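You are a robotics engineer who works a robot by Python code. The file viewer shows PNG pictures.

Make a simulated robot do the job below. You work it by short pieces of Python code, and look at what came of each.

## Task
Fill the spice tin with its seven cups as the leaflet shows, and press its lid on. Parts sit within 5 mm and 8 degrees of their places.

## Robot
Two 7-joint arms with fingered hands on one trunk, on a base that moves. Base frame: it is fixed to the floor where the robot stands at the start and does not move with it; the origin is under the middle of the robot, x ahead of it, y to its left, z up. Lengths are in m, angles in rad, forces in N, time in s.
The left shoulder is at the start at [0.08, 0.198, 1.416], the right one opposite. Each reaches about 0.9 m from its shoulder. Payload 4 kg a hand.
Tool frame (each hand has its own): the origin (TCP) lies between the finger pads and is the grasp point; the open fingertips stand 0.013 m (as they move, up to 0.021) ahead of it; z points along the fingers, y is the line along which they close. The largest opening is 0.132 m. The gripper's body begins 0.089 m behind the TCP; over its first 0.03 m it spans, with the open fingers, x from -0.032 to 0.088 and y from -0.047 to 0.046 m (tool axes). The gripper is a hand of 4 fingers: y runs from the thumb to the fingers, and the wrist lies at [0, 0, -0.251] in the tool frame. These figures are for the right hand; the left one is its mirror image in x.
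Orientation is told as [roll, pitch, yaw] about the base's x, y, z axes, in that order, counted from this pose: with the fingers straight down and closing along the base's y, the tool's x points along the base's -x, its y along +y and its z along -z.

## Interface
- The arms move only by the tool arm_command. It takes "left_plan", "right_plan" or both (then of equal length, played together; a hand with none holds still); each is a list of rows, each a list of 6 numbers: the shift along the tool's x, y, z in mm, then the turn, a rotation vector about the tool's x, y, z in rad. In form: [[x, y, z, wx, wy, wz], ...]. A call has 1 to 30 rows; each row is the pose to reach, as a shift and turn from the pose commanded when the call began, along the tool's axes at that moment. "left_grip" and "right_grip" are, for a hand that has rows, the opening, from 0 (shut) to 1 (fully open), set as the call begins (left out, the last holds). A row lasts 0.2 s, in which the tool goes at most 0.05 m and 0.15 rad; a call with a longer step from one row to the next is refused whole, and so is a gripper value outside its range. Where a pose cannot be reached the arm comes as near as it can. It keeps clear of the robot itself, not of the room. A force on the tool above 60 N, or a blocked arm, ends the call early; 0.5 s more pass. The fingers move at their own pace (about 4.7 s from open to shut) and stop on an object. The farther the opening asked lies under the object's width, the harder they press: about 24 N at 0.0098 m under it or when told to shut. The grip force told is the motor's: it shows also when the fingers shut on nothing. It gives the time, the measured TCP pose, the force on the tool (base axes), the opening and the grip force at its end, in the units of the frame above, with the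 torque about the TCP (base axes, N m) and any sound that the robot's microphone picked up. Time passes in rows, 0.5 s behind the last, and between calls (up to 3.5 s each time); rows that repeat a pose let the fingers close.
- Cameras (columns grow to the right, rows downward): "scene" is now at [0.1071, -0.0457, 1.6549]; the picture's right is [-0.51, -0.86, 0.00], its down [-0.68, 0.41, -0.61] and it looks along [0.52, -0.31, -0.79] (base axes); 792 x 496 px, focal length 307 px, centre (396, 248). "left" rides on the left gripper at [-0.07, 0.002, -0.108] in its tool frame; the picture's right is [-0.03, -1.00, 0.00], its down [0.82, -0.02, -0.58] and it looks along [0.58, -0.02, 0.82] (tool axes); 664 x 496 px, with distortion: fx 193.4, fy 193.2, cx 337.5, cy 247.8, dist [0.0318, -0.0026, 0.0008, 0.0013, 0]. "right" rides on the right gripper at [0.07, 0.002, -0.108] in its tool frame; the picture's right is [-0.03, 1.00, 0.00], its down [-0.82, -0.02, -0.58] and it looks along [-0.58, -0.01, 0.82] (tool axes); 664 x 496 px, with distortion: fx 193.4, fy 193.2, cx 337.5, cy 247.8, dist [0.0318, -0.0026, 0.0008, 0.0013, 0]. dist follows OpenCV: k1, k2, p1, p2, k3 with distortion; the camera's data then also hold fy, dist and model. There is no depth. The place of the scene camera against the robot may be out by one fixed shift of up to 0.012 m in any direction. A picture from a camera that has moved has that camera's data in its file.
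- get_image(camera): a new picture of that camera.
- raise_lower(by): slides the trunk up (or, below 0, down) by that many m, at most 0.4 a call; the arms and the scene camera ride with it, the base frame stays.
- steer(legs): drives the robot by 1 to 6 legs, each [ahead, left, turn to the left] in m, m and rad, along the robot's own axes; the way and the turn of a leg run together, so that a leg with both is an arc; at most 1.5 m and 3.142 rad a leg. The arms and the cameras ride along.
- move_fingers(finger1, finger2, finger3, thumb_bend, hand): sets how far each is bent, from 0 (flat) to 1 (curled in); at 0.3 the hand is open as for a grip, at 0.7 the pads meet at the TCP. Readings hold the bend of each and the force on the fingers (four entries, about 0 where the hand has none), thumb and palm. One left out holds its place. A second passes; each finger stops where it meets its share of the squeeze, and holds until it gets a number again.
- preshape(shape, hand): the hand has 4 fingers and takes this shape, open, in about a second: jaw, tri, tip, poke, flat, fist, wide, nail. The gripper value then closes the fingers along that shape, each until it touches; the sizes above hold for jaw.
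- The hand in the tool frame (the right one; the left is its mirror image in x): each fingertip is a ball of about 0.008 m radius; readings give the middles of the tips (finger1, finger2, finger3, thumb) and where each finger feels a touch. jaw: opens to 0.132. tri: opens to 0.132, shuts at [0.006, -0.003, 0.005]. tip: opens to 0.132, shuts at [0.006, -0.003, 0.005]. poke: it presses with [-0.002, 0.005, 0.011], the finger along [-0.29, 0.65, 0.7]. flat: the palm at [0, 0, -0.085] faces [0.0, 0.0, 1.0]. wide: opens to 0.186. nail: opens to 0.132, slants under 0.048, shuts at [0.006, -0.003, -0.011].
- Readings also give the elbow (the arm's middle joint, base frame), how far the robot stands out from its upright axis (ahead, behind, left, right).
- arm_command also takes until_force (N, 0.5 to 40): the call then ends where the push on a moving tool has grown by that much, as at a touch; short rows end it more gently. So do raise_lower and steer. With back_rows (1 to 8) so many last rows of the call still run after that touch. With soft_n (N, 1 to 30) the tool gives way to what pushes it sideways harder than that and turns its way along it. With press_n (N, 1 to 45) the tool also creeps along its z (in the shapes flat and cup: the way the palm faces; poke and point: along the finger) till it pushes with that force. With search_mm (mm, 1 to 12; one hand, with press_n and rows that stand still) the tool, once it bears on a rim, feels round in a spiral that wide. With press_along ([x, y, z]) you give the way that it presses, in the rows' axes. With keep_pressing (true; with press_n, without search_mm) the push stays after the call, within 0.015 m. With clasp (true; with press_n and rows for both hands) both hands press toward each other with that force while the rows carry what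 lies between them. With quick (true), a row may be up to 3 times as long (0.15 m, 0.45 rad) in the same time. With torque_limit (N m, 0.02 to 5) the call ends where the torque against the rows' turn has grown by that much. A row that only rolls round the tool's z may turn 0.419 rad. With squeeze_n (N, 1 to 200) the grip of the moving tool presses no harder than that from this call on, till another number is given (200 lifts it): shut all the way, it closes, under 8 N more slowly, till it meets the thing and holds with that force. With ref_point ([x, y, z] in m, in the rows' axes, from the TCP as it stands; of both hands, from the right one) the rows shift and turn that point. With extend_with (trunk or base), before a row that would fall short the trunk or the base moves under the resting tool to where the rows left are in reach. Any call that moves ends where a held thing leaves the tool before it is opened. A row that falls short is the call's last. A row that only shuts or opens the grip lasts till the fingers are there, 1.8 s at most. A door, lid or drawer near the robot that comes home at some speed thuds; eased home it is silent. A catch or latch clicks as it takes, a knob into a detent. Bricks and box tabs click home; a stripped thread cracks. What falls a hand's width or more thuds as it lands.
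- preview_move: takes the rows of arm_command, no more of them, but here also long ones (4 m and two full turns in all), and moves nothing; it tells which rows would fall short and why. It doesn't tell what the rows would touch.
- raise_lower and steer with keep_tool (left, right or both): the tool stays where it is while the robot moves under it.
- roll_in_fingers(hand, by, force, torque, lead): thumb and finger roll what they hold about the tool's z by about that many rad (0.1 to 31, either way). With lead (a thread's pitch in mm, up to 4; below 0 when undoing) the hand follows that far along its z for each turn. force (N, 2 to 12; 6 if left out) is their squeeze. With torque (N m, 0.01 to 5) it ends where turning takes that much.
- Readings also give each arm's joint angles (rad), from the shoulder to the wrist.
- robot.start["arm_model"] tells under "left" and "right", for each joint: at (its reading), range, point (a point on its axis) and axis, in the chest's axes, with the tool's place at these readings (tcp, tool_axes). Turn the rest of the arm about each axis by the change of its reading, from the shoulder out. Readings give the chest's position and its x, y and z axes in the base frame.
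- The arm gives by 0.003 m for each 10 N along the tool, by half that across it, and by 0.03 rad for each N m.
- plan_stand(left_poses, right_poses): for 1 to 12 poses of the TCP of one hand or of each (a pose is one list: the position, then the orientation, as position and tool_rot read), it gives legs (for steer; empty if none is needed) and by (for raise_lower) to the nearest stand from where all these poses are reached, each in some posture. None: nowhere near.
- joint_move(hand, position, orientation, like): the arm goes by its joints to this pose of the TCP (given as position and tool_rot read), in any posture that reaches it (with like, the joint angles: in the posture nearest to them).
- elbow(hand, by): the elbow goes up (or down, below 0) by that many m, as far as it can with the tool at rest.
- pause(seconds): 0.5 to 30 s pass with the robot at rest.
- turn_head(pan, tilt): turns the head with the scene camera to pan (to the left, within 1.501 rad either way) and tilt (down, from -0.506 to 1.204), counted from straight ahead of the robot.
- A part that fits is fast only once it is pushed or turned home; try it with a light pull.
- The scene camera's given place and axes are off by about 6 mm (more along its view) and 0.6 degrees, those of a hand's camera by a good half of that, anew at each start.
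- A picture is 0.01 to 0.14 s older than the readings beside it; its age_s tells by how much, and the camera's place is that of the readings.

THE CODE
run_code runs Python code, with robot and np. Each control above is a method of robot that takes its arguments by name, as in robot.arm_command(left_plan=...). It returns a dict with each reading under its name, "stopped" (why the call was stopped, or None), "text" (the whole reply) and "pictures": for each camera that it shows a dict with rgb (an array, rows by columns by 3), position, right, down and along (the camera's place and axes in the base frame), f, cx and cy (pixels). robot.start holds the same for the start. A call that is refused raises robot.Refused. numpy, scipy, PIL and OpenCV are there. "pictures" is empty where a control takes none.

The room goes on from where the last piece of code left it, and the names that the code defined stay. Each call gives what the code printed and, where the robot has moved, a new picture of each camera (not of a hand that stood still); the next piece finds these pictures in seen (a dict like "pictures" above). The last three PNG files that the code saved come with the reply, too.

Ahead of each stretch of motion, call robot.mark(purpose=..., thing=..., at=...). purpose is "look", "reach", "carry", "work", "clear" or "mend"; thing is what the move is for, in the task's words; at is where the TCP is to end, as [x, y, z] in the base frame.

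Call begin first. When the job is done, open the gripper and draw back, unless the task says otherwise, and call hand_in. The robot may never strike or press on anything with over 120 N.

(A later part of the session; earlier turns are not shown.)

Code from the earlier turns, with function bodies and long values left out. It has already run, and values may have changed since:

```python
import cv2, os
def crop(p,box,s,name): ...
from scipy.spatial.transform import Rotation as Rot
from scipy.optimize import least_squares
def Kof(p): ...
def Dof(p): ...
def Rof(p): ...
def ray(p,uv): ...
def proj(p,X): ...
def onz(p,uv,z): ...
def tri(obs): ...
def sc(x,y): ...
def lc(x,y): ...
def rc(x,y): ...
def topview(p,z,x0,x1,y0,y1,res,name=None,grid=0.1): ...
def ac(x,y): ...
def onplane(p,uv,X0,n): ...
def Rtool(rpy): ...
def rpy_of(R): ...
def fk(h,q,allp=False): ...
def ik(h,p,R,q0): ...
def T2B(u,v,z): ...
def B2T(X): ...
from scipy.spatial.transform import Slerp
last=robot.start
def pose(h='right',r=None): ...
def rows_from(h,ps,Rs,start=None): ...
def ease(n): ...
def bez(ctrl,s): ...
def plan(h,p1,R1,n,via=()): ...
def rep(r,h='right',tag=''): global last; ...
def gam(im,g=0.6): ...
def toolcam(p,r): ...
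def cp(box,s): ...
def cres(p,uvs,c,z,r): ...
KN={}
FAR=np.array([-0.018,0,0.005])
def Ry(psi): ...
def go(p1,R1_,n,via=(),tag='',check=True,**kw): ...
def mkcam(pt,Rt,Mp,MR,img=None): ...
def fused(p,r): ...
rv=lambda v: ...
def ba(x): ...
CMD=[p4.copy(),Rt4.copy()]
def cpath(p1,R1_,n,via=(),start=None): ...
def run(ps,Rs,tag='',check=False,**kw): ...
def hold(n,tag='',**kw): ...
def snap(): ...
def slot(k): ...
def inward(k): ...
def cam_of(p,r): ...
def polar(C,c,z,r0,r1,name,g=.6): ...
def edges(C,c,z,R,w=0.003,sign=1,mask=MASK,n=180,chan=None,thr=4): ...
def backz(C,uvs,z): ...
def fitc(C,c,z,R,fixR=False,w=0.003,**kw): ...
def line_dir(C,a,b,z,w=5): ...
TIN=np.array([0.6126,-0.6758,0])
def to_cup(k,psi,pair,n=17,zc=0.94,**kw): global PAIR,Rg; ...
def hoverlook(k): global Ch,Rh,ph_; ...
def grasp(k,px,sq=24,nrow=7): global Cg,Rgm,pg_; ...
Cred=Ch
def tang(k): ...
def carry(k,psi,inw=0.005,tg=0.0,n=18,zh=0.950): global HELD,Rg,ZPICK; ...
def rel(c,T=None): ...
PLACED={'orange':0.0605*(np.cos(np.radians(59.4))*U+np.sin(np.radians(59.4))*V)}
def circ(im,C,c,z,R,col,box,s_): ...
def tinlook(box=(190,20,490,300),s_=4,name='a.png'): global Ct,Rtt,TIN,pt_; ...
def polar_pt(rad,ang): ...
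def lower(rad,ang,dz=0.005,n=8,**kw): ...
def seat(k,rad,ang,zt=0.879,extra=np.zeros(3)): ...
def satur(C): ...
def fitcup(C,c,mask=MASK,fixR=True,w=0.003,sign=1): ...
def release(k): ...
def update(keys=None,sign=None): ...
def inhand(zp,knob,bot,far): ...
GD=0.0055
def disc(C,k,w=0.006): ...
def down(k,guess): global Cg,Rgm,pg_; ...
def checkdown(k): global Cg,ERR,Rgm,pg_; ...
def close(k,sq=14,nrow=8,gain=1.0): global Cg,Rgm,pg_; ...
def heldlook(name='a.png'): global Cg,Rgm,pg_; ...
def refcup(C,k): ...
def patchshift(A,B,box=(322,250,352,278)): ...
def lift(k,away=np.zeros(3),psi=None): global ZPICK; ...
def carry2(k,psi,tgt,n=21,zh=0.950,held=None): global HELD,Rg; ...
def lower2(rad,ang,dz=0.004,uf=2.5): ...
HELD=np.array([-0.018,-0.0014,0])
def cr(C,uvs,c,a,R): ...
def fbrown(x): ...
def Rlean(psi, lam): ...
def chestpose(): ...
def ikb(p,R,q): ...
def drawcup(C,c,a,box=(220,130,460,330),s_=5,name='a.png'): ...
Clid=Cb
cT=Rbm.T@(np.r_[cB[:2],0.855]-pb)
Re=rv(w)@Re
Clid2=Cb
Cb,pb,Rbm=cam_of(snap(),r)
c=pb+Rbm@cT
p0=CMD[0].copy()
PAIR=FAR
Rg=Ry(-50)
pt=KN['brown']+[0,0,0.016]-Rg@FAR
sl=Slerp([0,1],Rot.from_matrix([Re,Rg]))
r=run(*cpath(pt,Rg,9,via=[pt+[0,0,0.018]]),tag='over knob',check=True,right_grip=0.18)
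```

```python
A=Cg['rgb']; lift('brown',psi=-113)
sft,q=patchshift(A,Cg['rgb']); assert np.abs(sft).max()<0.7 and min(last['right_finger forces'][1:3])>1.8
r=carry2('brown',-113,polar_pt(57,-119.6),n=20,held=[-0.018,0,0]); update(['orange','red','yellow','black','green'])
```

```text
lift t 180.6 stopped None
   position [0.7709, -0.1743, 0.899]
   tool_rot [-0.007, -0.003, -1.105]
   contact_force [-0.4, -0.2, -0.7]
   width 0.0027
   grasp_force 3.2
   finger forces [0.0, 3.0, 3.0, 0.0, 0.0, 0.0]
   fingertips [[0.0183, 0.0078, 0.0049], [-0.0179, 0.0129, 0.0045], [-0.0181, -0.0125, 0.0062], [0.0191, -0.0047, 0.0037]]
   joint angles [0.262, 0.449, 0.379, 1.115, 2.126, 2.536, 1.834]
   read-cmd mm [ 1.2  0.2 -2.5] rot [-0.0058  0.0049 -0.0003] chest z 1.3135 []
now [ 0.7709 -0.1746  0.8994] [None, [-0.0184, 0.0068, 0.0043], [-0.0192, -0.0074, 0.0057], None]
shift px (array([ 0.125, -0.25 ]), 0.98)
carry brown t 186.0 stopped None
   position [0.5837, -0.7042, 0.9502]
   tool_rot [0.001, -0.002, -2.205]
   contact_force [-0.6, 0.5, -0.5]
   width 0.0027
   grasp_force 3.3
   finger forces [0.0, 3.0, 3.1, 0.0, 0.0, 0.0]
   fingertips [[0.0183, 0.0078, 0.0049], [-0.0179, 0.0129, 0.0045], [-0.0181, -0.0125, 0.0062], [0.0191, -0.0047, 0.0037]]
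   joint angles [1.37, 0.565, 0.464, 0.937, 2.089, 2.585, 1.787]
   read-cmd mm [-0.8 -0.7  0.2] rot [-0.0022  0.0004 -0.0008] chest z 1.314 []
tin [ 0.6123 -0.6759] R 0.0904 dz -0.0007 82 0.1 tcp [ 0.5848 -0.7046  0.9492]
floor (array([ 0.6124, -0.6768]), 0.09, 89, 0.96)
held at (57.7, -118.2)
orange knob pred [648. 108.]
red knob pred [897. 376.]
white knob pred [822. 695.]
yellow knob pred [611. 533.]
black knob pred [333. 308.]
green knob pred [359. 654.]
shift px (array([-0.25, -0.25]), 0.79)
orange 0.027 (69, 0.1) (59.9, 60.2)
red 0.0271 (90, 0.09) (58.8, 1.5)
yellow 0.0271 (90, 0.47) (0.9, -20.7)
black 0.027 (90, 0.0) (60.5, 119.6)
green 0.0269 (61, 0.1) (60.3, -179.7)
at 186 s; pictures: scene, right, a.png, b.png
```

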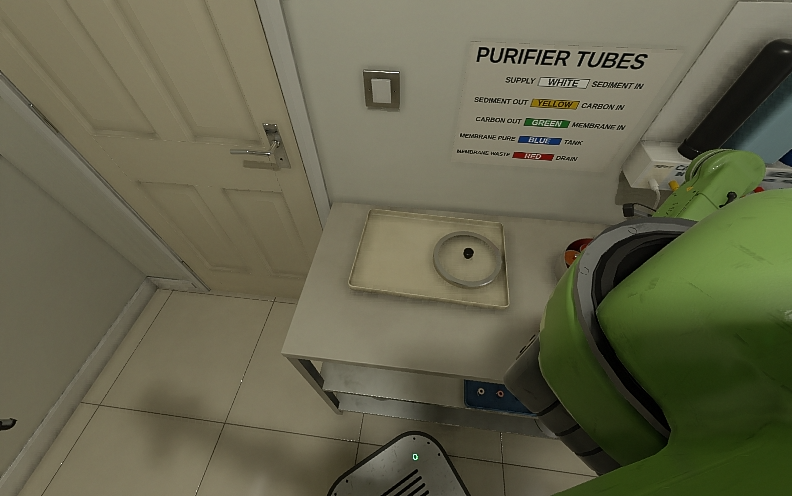

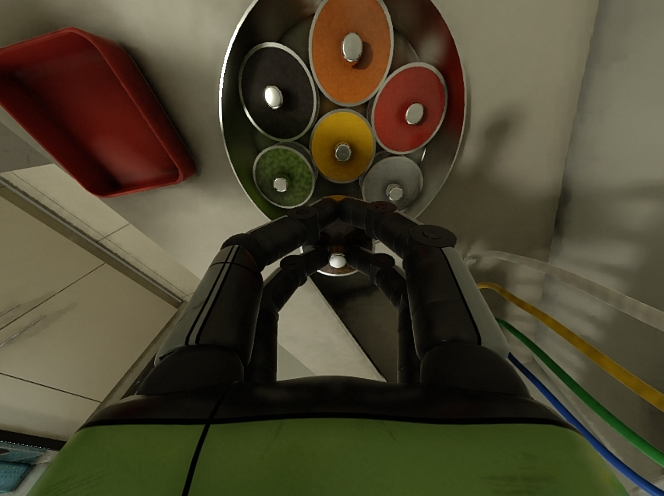

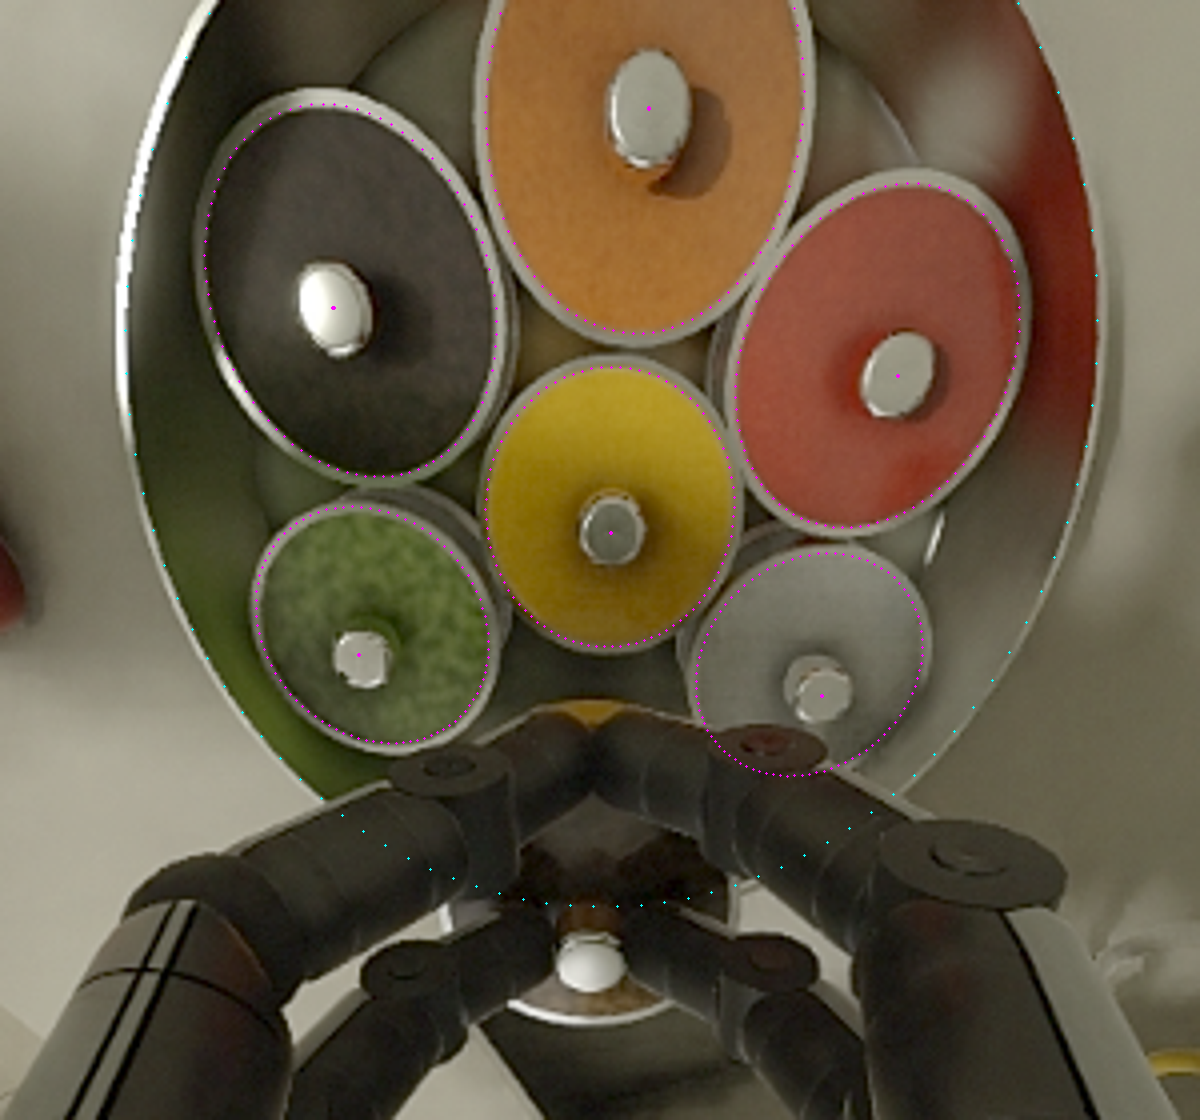

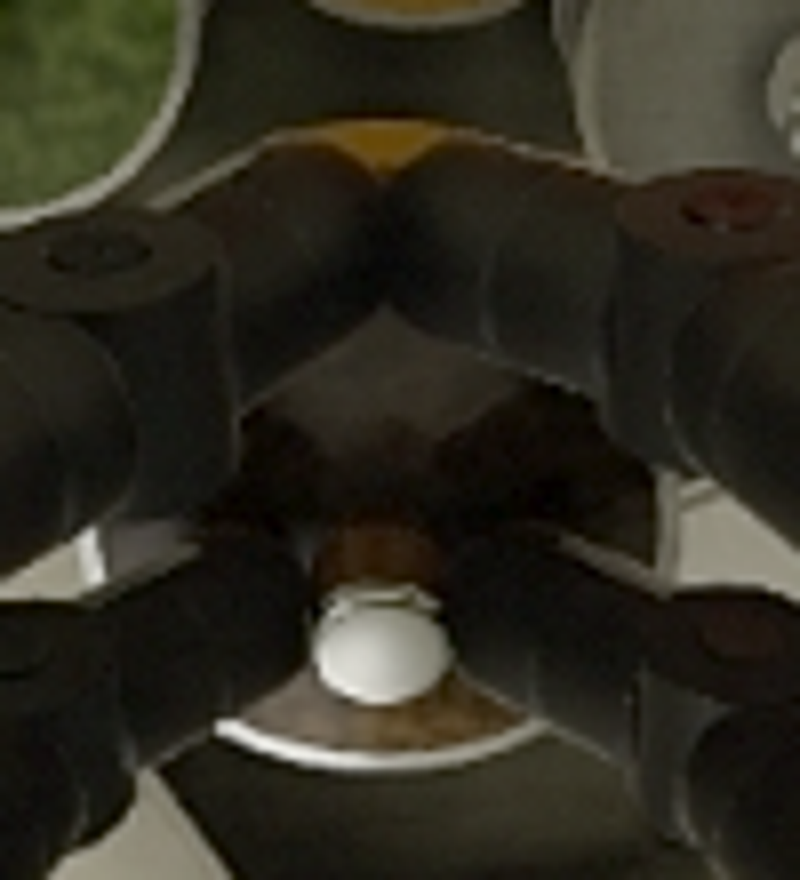

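```python
r=lower(58.8,-119.2,dz=0.044,n=5)
def gaps():
    c=pt_+Rtt@(HELD+[0,0,0.05])-TIN
    print({k:round(float(np.linalg.norm((c-d)[:2]))*1000-58,1) for k,d in PLACED.items() if k in('yellow','green','white')},'wall',round(61-float(np.linalg.norm(c[:2]))*1000,1))
gaps()
```

```text
d [-0.0015 -0.0002 -0.0255]
lower t 188.2 stopped None
   position [0.5839, -0.703, 0.926]
   tool_rot [0.001, -0.002, -2.205]
   contact_force [0.1, 0.3, -0.1]
   width 0.0025
   grasp_force 3.2
   finger forces [0.0, 3.0, 3.0, 0.1, 0.0, 0.1]
   fingertips [[0.0183, 0.0078, 0.0049], [-0.0179, 0.0129, 0.0045], [-0.0181, -0.0125, 0.0062], [0.0191, -0.0047, 0.0037]]
   joint angles [1.37, 0.562, 0.394, 0.974, 2.157, 2.499, 1.855]
   read-cmd mm [0.9 0.7 1.5] rot [-0.0022  0.0004 -0.0008] chest z 1.314 []
tin [ 0.613  -0.6768] R 0.0904 dz -0.0006 74 0.09 tcp [ 0.5848 -0.7038  0.9253]
floor (array([ 0.6125, -0.6785]), 0.09, 63, 0.73)
held at (56.9, -119.9)
orange knob pred [653. 115.]
red knob pred [865. 349.]
white knob pred [793. 615.]
yellow knob pred [617. 482.]
black knob pred [376. 291.]
green knob pred [406. 585.]
{'white': 1.8, 'yellow': -0.9, 'green': 0.5} wall 4.0
at 188 s; pictures: scene, right, a.png, b.png
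```

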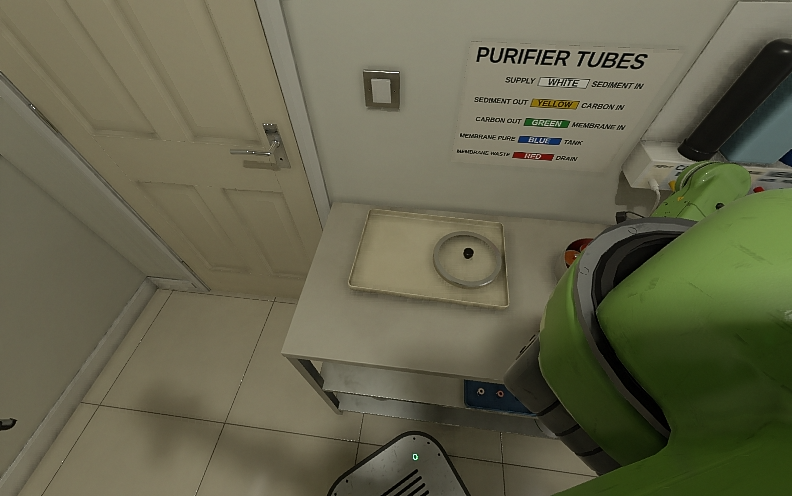

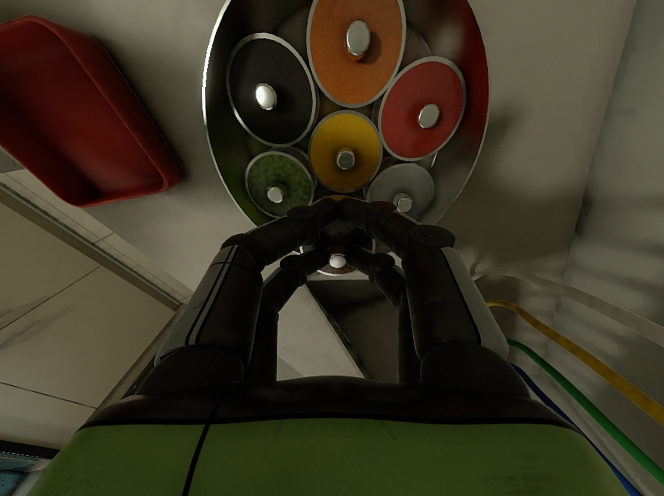

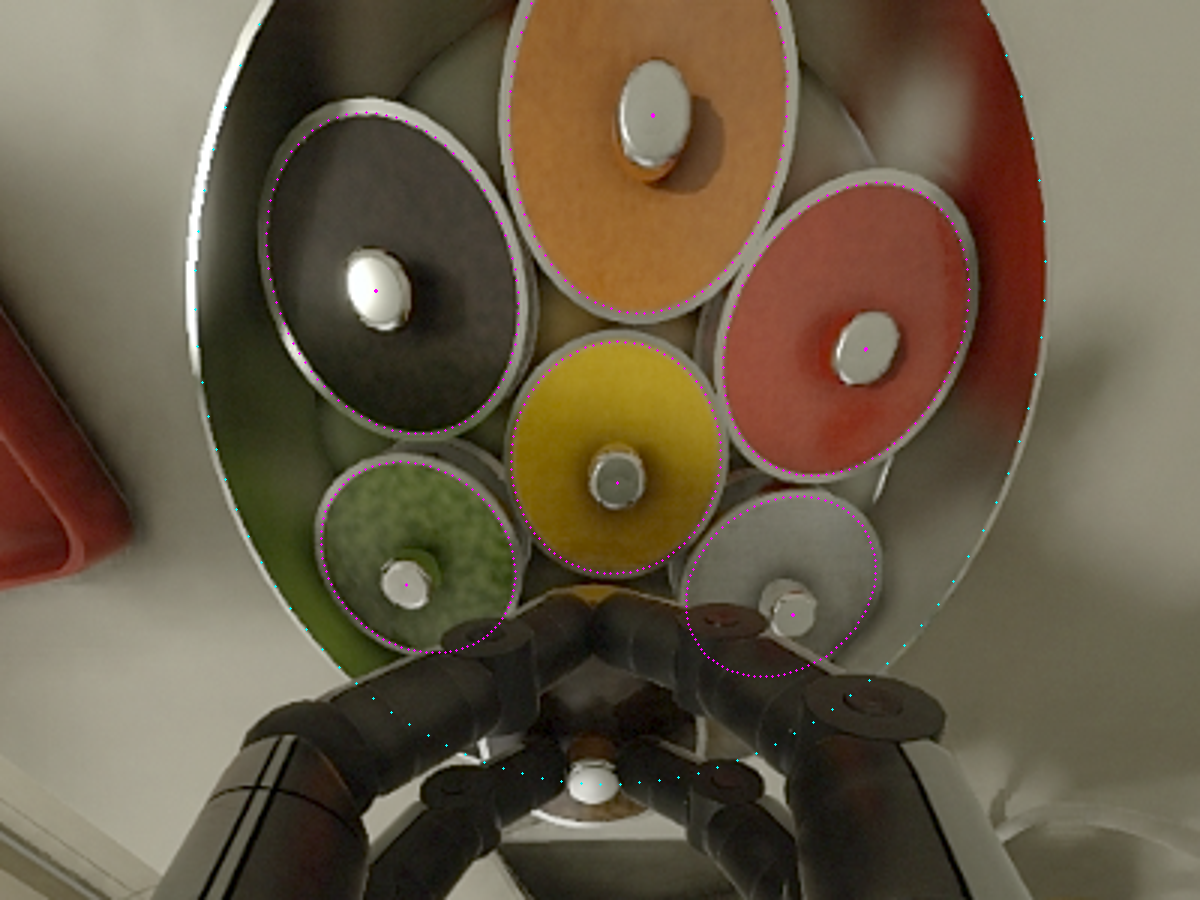

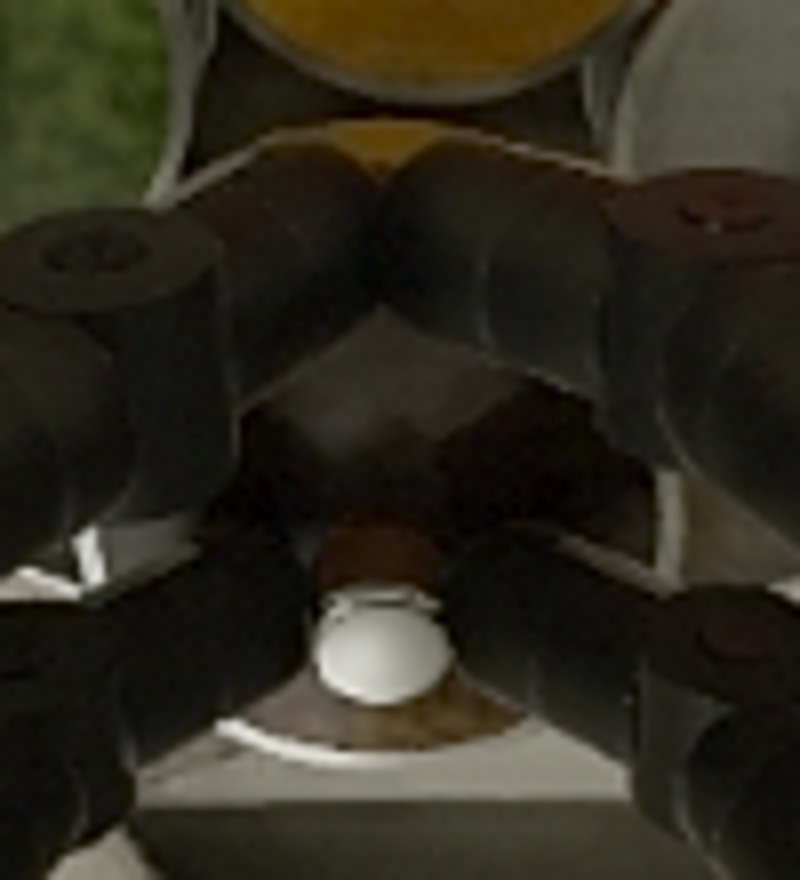

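```python
r=lower(59.4,-119.2,dz=0.0425,n=3); gaps()
```

```text
d [-0.0012 -0.0023 -0.0032]
lower t 189.3 stopped None
   position [0.5824, -0.7052, 0.9206]
   tool_rot [-0.001, -0.002, -2.205]
   contact_force [-0.1, -0.4, -0.2]
   width 0.0024
   grasp_force 2.9
   finger forces [0.0, 3.0, 3.0, 0.0, 0.0, 0.0]
   fingertips [[0.018, 0.0083, 0.0033], [-0.0179, 0.0129, 0.0045], [-0.0181, -0.0125, 0.0062], [0.0191, -0.0047, 0.0037]]
   joint angles [1.375, 0.569, 0.379, 0.972, 2.171, 2.48, 1.866]
   read-cmd mm [ 0.6  0.8 -0.7] rot [-0.001   0.002  -0.0008] chest z 1.314 []
tin [ 0.6125 -0.6757] R 0.0899 dz 0.0001 68 0.09 tcp [ 0.5824 -0.7052  0.9215]
floor (array([ 0.6126, -0.6764]), 0.09, 57, 0.83)
held at (59.9, -119.6)
orange knob pred [655.  81.]
red knob pred [877. 331.]
white knob pred [799. 610.]
yellow knob pred [618. 472.]
black knob pred [366. 270.]
green knob pred [400. 578.]
{'white': 3.0, 'yellow': 2.1, 'green': 2.2} wall 1.0
at 189 s; pictures: scene, right, a.png, b.png
```

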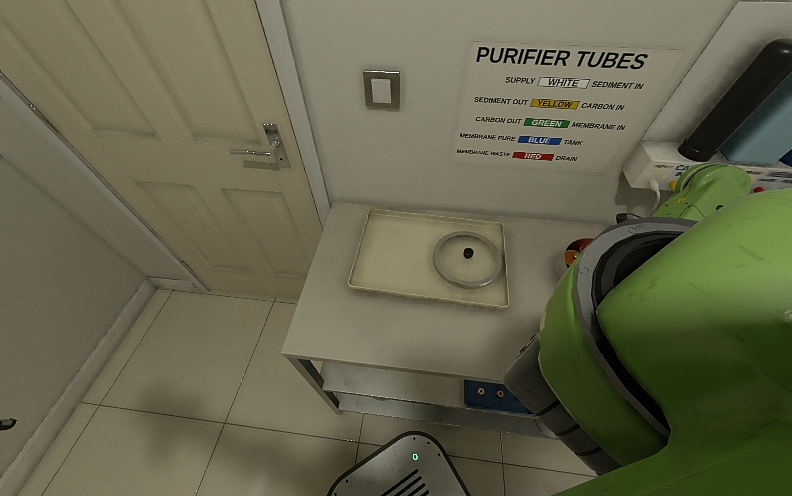

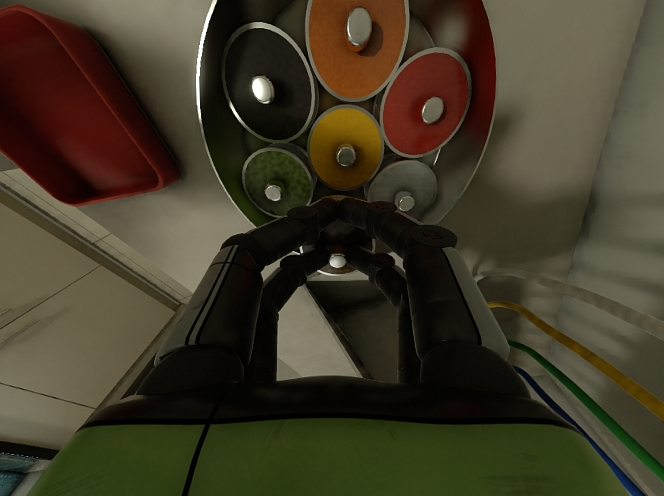

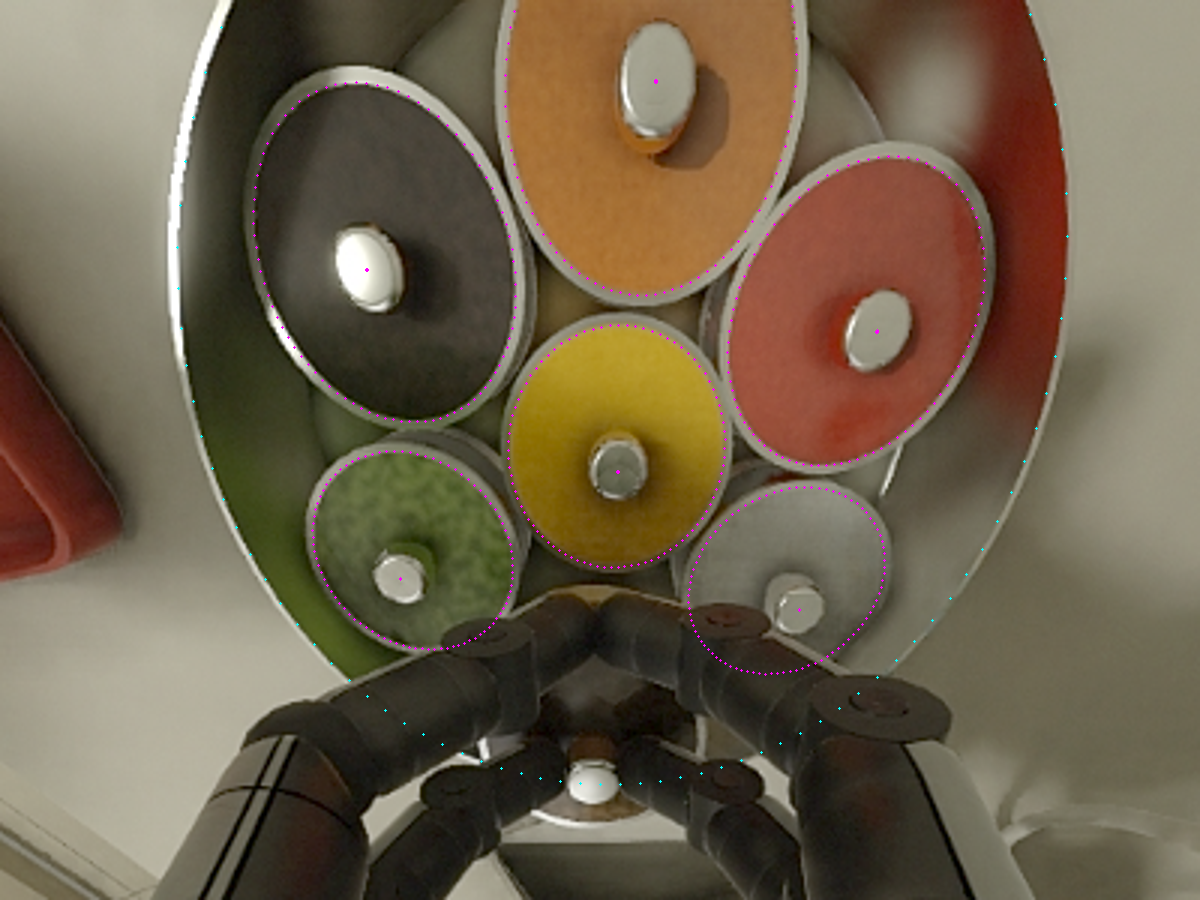

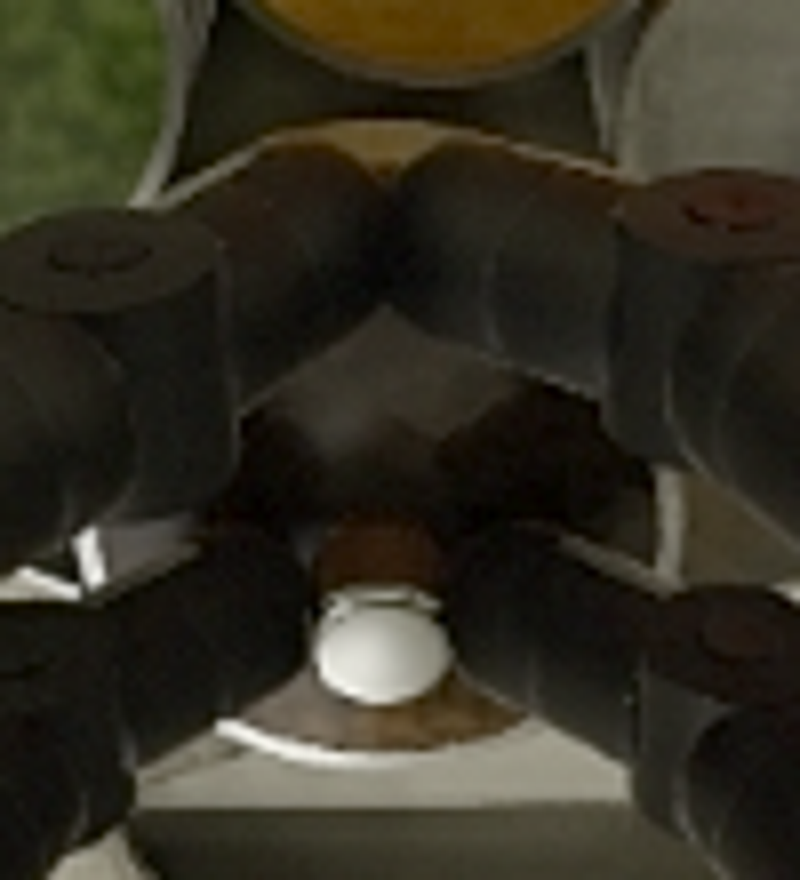

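```python
r=lower2(59.9,-119.6,dz=0.0007); gaps()
c=pt_+Rtt@(HELD+[0,0,0.03])-TIN; c[2]=0; PLACED['brown']=c
update(['orange','red','yellow','black','green'])
crop(gam(Clid['rgb'],.7),(355,85,555,230),6,'c.png')
```

```text
d [0. 0. 0.] 0.04116068872998616
lower t 191.9 stopped None
   position [0.5817, -0.7056, 0.8815]
   tool_rot [-0.002, -0.003, -2.207]
   contact_force [0.4, -0.5, -0.5]
   width 0.0024
   grasp_force 3.2
   finger forces [0.0, 3.1, 3.0, 0.0, 0.1, 0.0]
   fingertips [[0.0178, 0.0082, 0.0045], [-0.0179, 0.0129, 0.0045], [-0.0181, -0.0125, 0.0062], [0.0191, -0.0047, 0.0037]]
   joint angles [1.375, 0.586, 0.265, 0.977, 2.293, 2.309, 1.988]
   read-cmd mm [-0.2  0.3  1.4] rot [-0.0012  0.0034 -0.0028] chest z 1.314 []
tin [ 0.6118 -0.6764] R 0.0903 dz -0.0004 59 0.02 tcp [ 0.5813 -0.7058  0.8807]
floor (array([ 0.612 , -0.6769]), 0.09, 41, 0.62)
held at (60.2, -119.9)
orange knob pred [688. -50.]
red knob pred [990. 328.]
white knob pred [857. 685.]
yellow knob pred [627. 516.]
black knob pred [273. 242.]
green knob pred [346. 648.]
{'white': 3.5, 'yellow': 2.4, 'green': 2.0} wall 0.7
orange 0.027 (45, 0.0) (60.0, 60.3)
red 0.0271 (90, 0.1) (58.8, 1.6)
yellow 0.0273 (59, 0.1) (0.7, -14.9)
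black 0.0269 (73, 0.01) (60.6, 119.5)
green 0.0269 (45, 0.02) (60.2, -179.8)
at 192 s; pictures: scene, right, a.png, b.png, c.png
```

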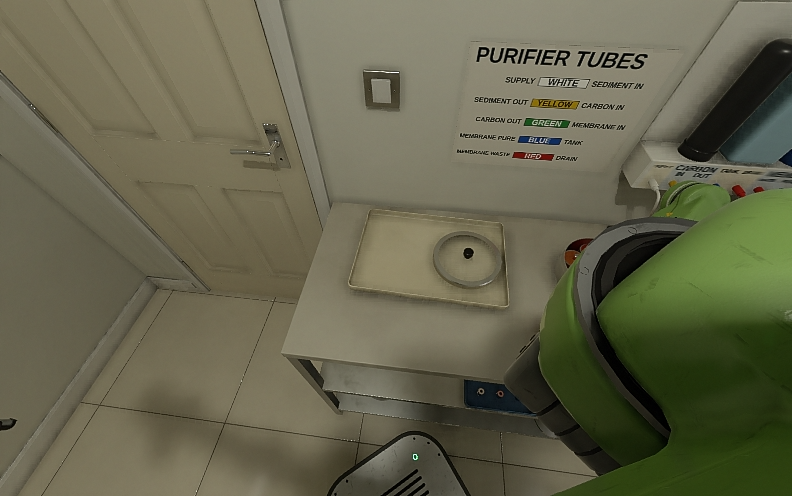

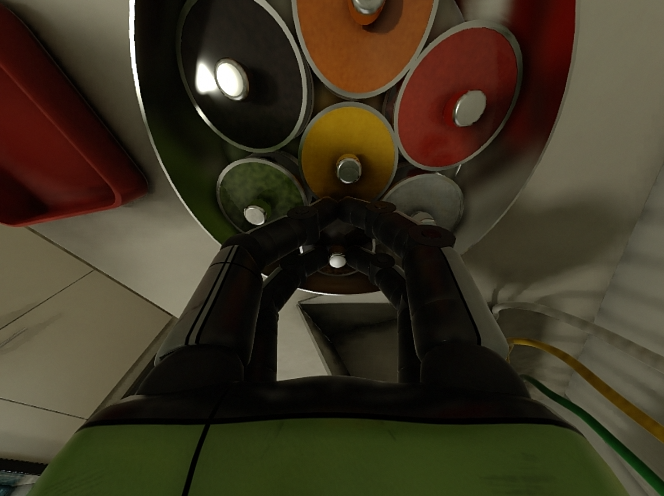

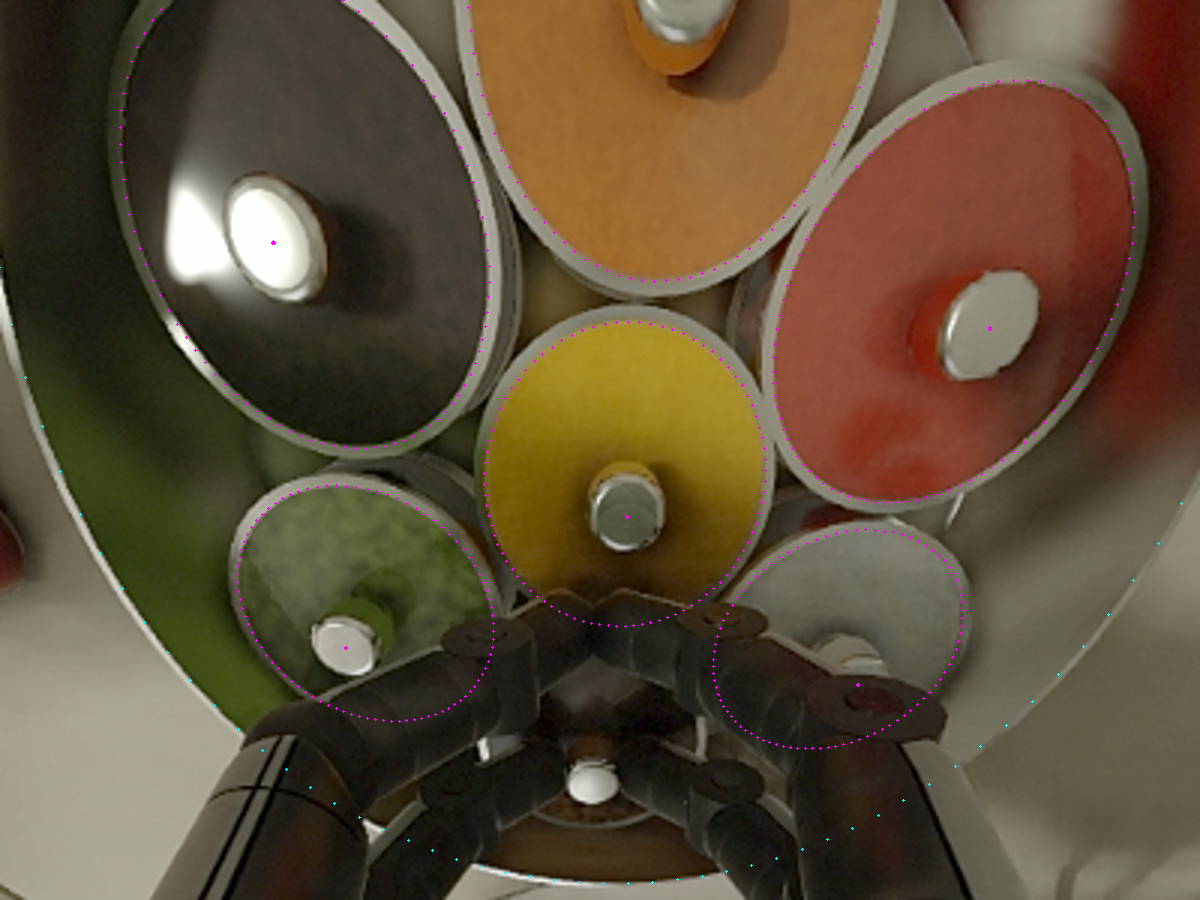

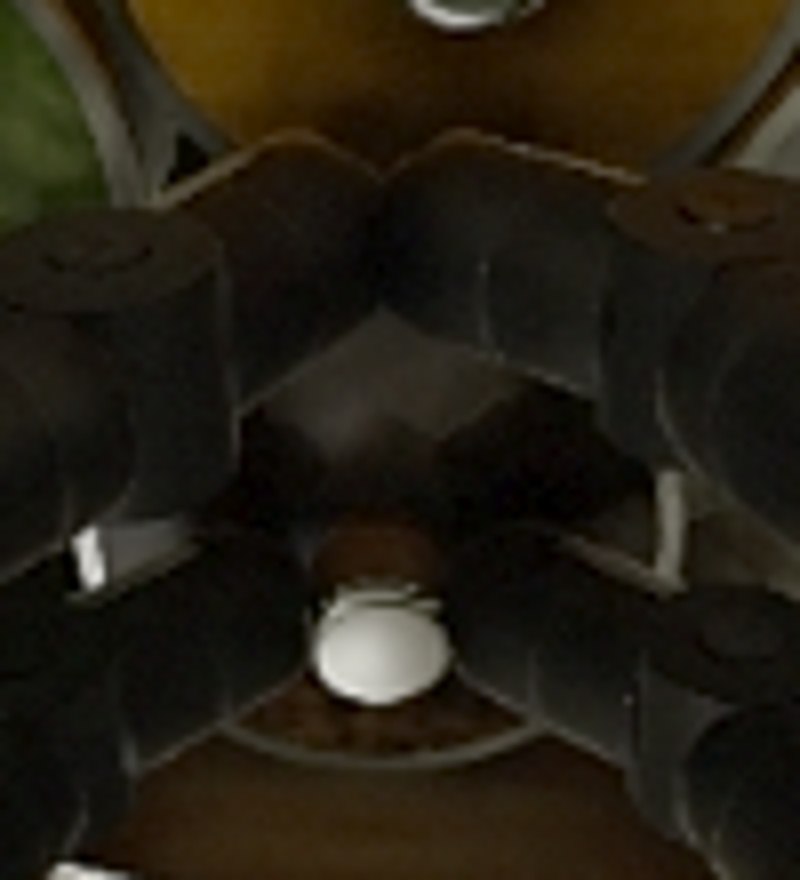

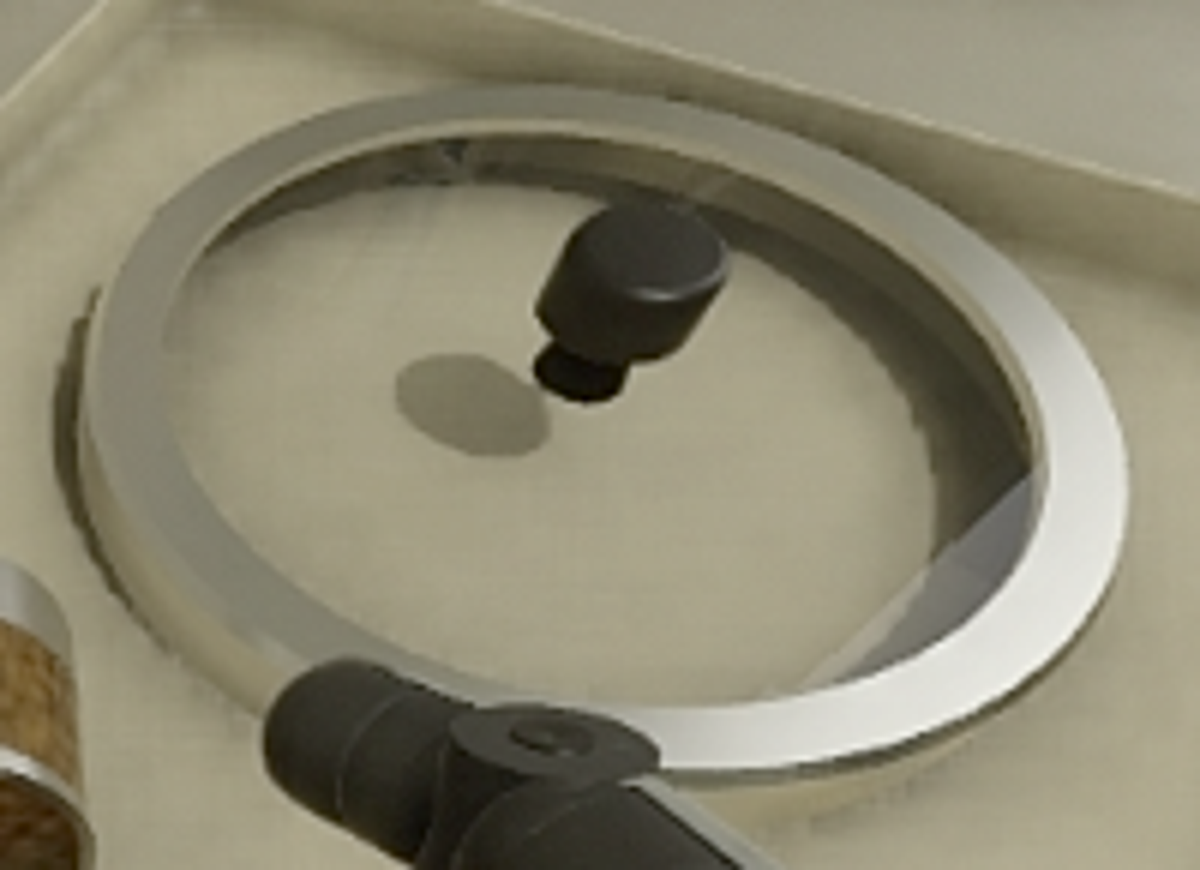

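```python
release('brown'); Cfull=cam_of(snap(),last)[0]
crop(gam(Cred['rgb'],.7),(50,85,300,290),5,'a.png'); crop(gam(Clid2['rgb'],.55),(40,205,170,290),9,'b.png')
fL=cp((355,85),6)
outL=fL([(95,380),(160,210),(300,125),(520,85),(750,120),(950,235),(1080,370),(1130,490),(1080,635),(950,718),(800,765),(680,770)])
inL=fL([(163,370),(200,255),(330,160),(520,120),(740,150),(920,250),(1025,380),(1050,480),(1010,595),(880,675),(700,708),(300,600),(200,490)])
r=least_squares(lambda x:np.r_[cres(Clid,outL,x[:2],0.841,x[2]),cres(Clid,inL,x[:2],0.841,x[3]),(onz(Clid,fL([(645,245)])[0],x[4])[:2]-x[:2])*1000],[0.71,-0.36,0.095,0.08,0.865]); print(r.x,r.fun.round(1))
```

```text
open t 193.1 stopped None
   position [0.5813, -0.7062, 0.8808]
   tool_rot [0.0, -0.001, -2.204]
   contact_force [0.1, 0.0, -0.4]
   width 0.0231
   grasp_force 0.0
   finger forces [0.1, 0.0, 0.0, 0.1, 0.0, 0.0]
   fingertips [[0.0179, 0.0205, 0.0066], [-0.0176, 0.0197, 0.0047], [-0.018, -0.02, 0.0048], [0.018, -0.02, 0.0047]]
   joint angles [1.375, 0.585, 0.267, 0.977, 2.293, 2.309, 1.986]
   read-cmd mm [-0.6 -0.3  0.7] rot [-0.0008  0.0006  0.0002] chest z 1.314 []
None
[ 0.7069 -0.3532  0.0943  0.0822  0.866 ] [ 0.9  0.5 -0.5  1.2  1.7 -3.2 -1.8  1.   1.1 -0.7  0.1 -0.1 -0.8 -1.6 -2.2  0.1  2.4  0.4 -0.3  0.3  1.1 -0.3 -0.7  1.5  0.1  1.5 -0.4]
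at 193 s; pictures: scene, right, a.png, b.png
```

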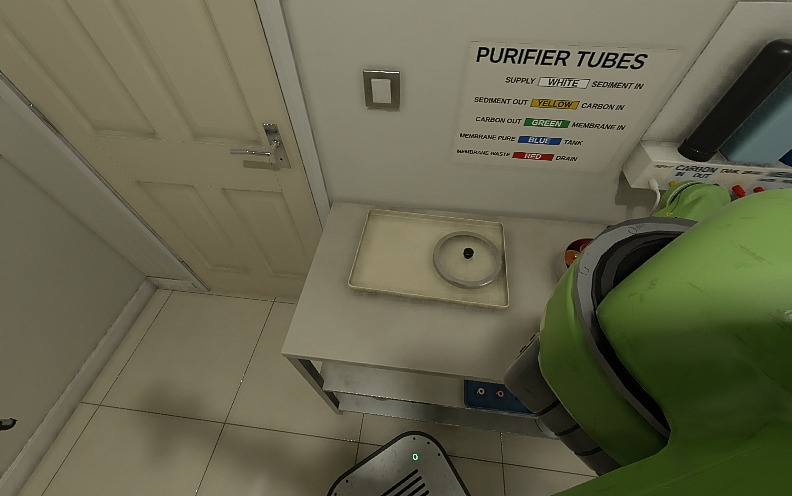

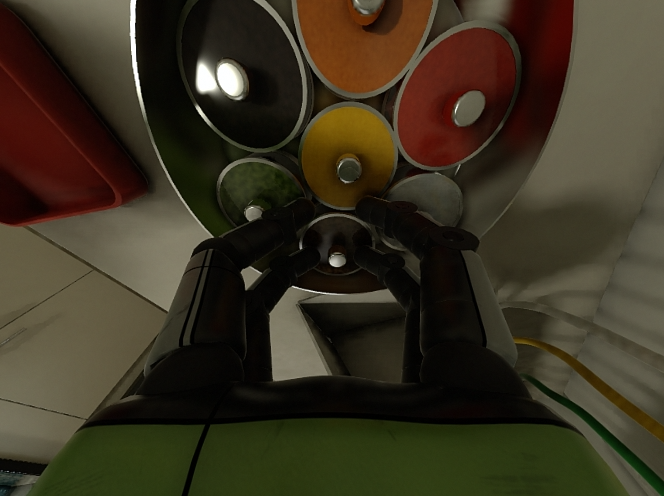

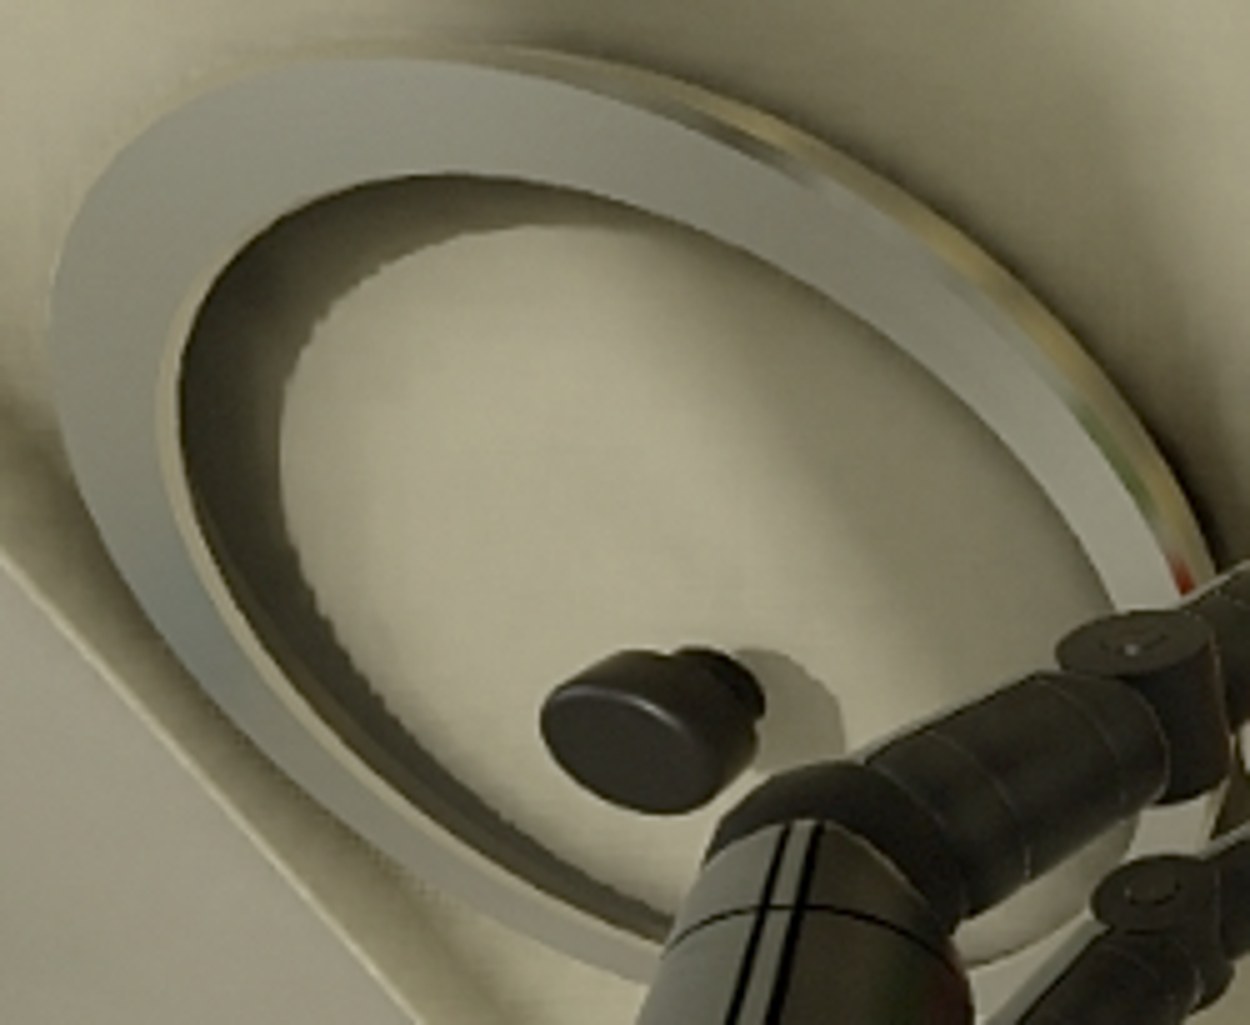

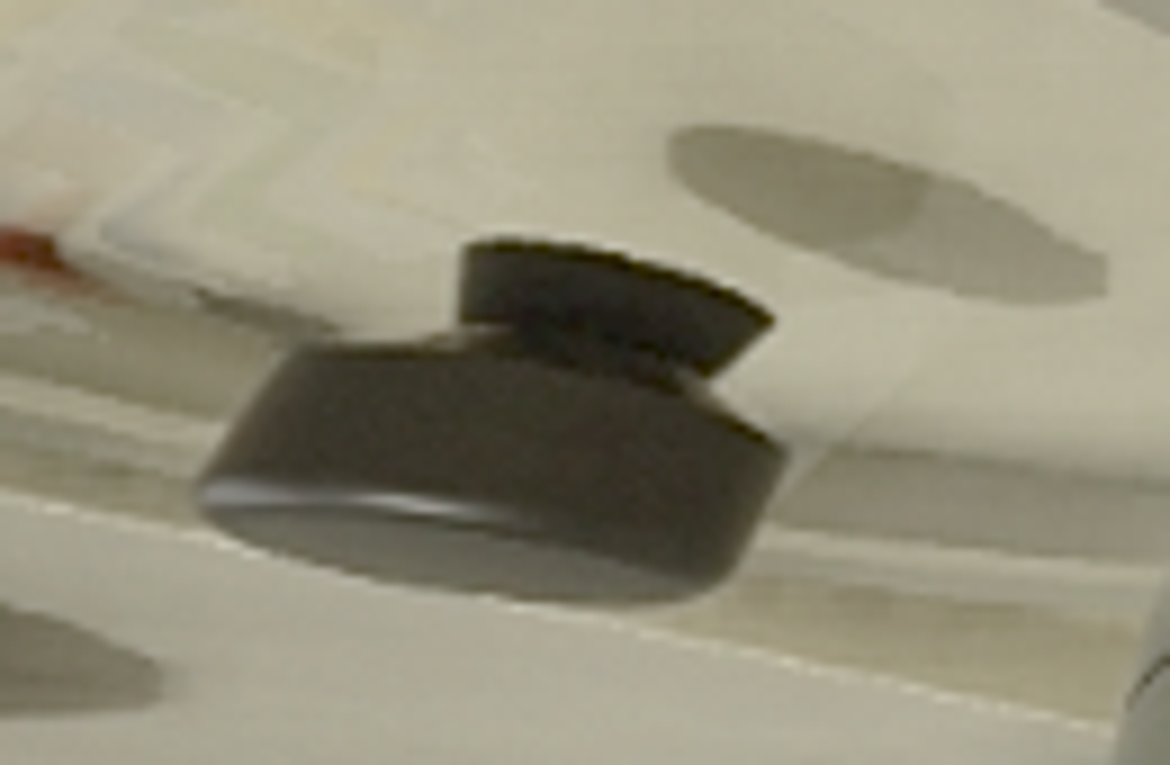

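```python
fA=cp((50,85),5); fB=cp((40,205),9)
inA=fA([(155,410),(200,275),(300,205),(450,174),(650,211),(850,318),(1000,448),(1100,580),(185,560),(280,720),(450,855),(620,938)])
outA=fA([(48,320),(120,150),(350,58),(600,92),(900,245),(1080,418),(1170,575),(100,535),(250,755),(600,970)])
botA=fA([(600,60),(800,135),(1000,265),(1130,410),(1205,550)])
topA=fA([(541,720),(575,690),(640,705),(690,765),(680,814),(610,798),(560,760)])
topB=fB([(197,500),(300,562),(450,595),(600,606),(700,592)])
hbB=fB([(305,345),(430,347),(560,368),(690,405),(785,452)])
nbB=fB([(470,243),(540,238),(640,260),(720,288),(772,318)])
hbL=fL([(537,315),(565,348),(620,367),(670,355)]); nbL=fL([(535,375),(560,397),(595,402),(622,388)])
topL=fL([(565,240),(600,207),(660,200),(715,228),(731,262)])
def cpx(C,uvs,c,z,R):
    t=np.linspace(0,2*np.pi,3000); q=proj(C,np.c_[c[0]+R*np.cos(t),c[1]+R*np.sin(t),np.full(len(t),z)])
    return np.array([np.linalg.norm(q-uv,axis=1).min() for uv in uvs])
def fl(x):
    x=x/1000; c=x[:2]
    return np.r_[cres(Cred,inA,c,x[2],x[3]),cres(Cred,outA,c,x[2],x[4]),cres(Cred,botA,c,x[5],x[4]),0.6*cres(Clid,inL,c,x[2],x[3]),0.6*cres(Clid,outL,c,x[2],x[4]),
      cres(Cred,topA,c,x[6],x[7]),cres(Clid,topL,c,x[6],x[7]),0.5*cres(Clid2,topB,c,x[6],x[7]),0.5*cres(Clid2,hbB,c,x[8],x[7]),cres(Clid,hbL,c,x[8],x[7]),0.5*cres(Clid2,nbB,c,x[9],x[10]),cres(Clid,nbL,c,x[9],x[10])]
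r=least_squares(fl,[707,-353,841,82,94,826,865,12,851,841,7],loss='soft_l1'); print(r.x,B2T(r.x[:3]),np.abs(r.fun).mean()); LID=r.x/1000
```

```text
[ 707.3511 -351.4554  842.0611   80.9582   93.7322  818.5142  866.346    12.7671  853.5596  841.9991    8.1228] [ 769.2083 -179.4021  842.0611] 0.637433991102094
at 193 s; pictures: none, as the robot has not moved
```

```python
KN['lid']=np.array([LID[0],LID[1],0.866])
Rg=Ry(-60);PAIR=FAR; pt=KN['lid']+[0,0,0.016]-Rg@FAR
robot.mark(purpose="reach",thing="lid",at=list(map(float,np.r_[pt[:2],0.8565])))
p0=CMD[0].copy();R_0=CMD[1];n=16
up=[p0+[0,0,0.010],p0+[0,0,0.028]]
a=p0.copy();a[2]=0.955;b=pt.copy();b[2]=0.925
s_=ease(n); s_=0.85*s_+0.15*np.sin(np.arange(1,n+1)/n*np.pi/2)
ps=up+list(bez([up[-1],a,a,b,b,pt+[0,0,0.004]],s_))+[pt]; Rs=[R_0]*2+list(Slerp([0,1],Rot.from_matrix([R_0,Rg]))(np.clip(ease(n),0,1)).as_matrix())+[Rg]
r=run(ps,Rs,tag='to lid',check=True,right_grip=0.28)
hoverlook('lid')
MLID=np.ones((496,664),np.uint8)
cv2.fillPoly(MLID,[np.array([(0,496),(60,420),(128,380),(160,255),(200,228),(255,200),(300,190),(372,188),(420,196),(488,226),(505,255),(535,385),(600,420),(664,496)])],0)
polar(Ch,KN['lid'],0.842,0.072,0.104,'b.png')
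for R,sg in((0.081,1),(0.081,-1),(0.0937,1),(0.0937,-1)):
    try: print(R,sg,fitc(Ch,KN['lid'],0.842,R,w=0.003,sign=sg,mask=MLID,thr=2))
    except Exception as ex: print(R,sg,'-')
```

```text
to lid t 197.3 stopped None
   position [0.7005, -0.3331, 0.8874]
   tool_rot [-0.005, -0.003, -1.281]
   contact_force [0.7, -0.3, -0.7]
   width 0.0359
   grasp_force 0.2
   finger forces [0.0, 0.0, 0.0, 0.0, 0.1, 0.1]
   fingertips [[0.0176, 0.0263, 0.0062], [-0.0184, 0.0264, 0.0047], [-0.0183, -0.0265, 0.0052], [0.0177, -0.0266, 0.0062]]
   joint angles [0.592, 0.103, 0.614, 1.286, 2.007, 2.681, 1.56]
   read-cmd mm [-1.7  1.1  0.4] rot [-0.0043  0.0039 -0.0018] chest z 1.3137 []
pred [542.4262 758.2142] fused [ 0.7016 -0.3336  0.8873]
0.081 1 (array([ 0.707 , -0.3522]), np.float64(0.08042599541702074), 70, 0.09)
0.081 -1 (array([ 0.7077, -0.3528]), np.float64(0.07846828715139773), 67, 0.68)
0.0937 1 (array([ 0.7058, -0.3507]), np.float64(0.09455793708414871), 79, 1.08)
0.0937 -1 (array([ 0.7076, -0.3535]), np.float64(0.09426508150967704), 67, 0.1)
at 197 s; pictures: scene, right, a.png, b.png
```

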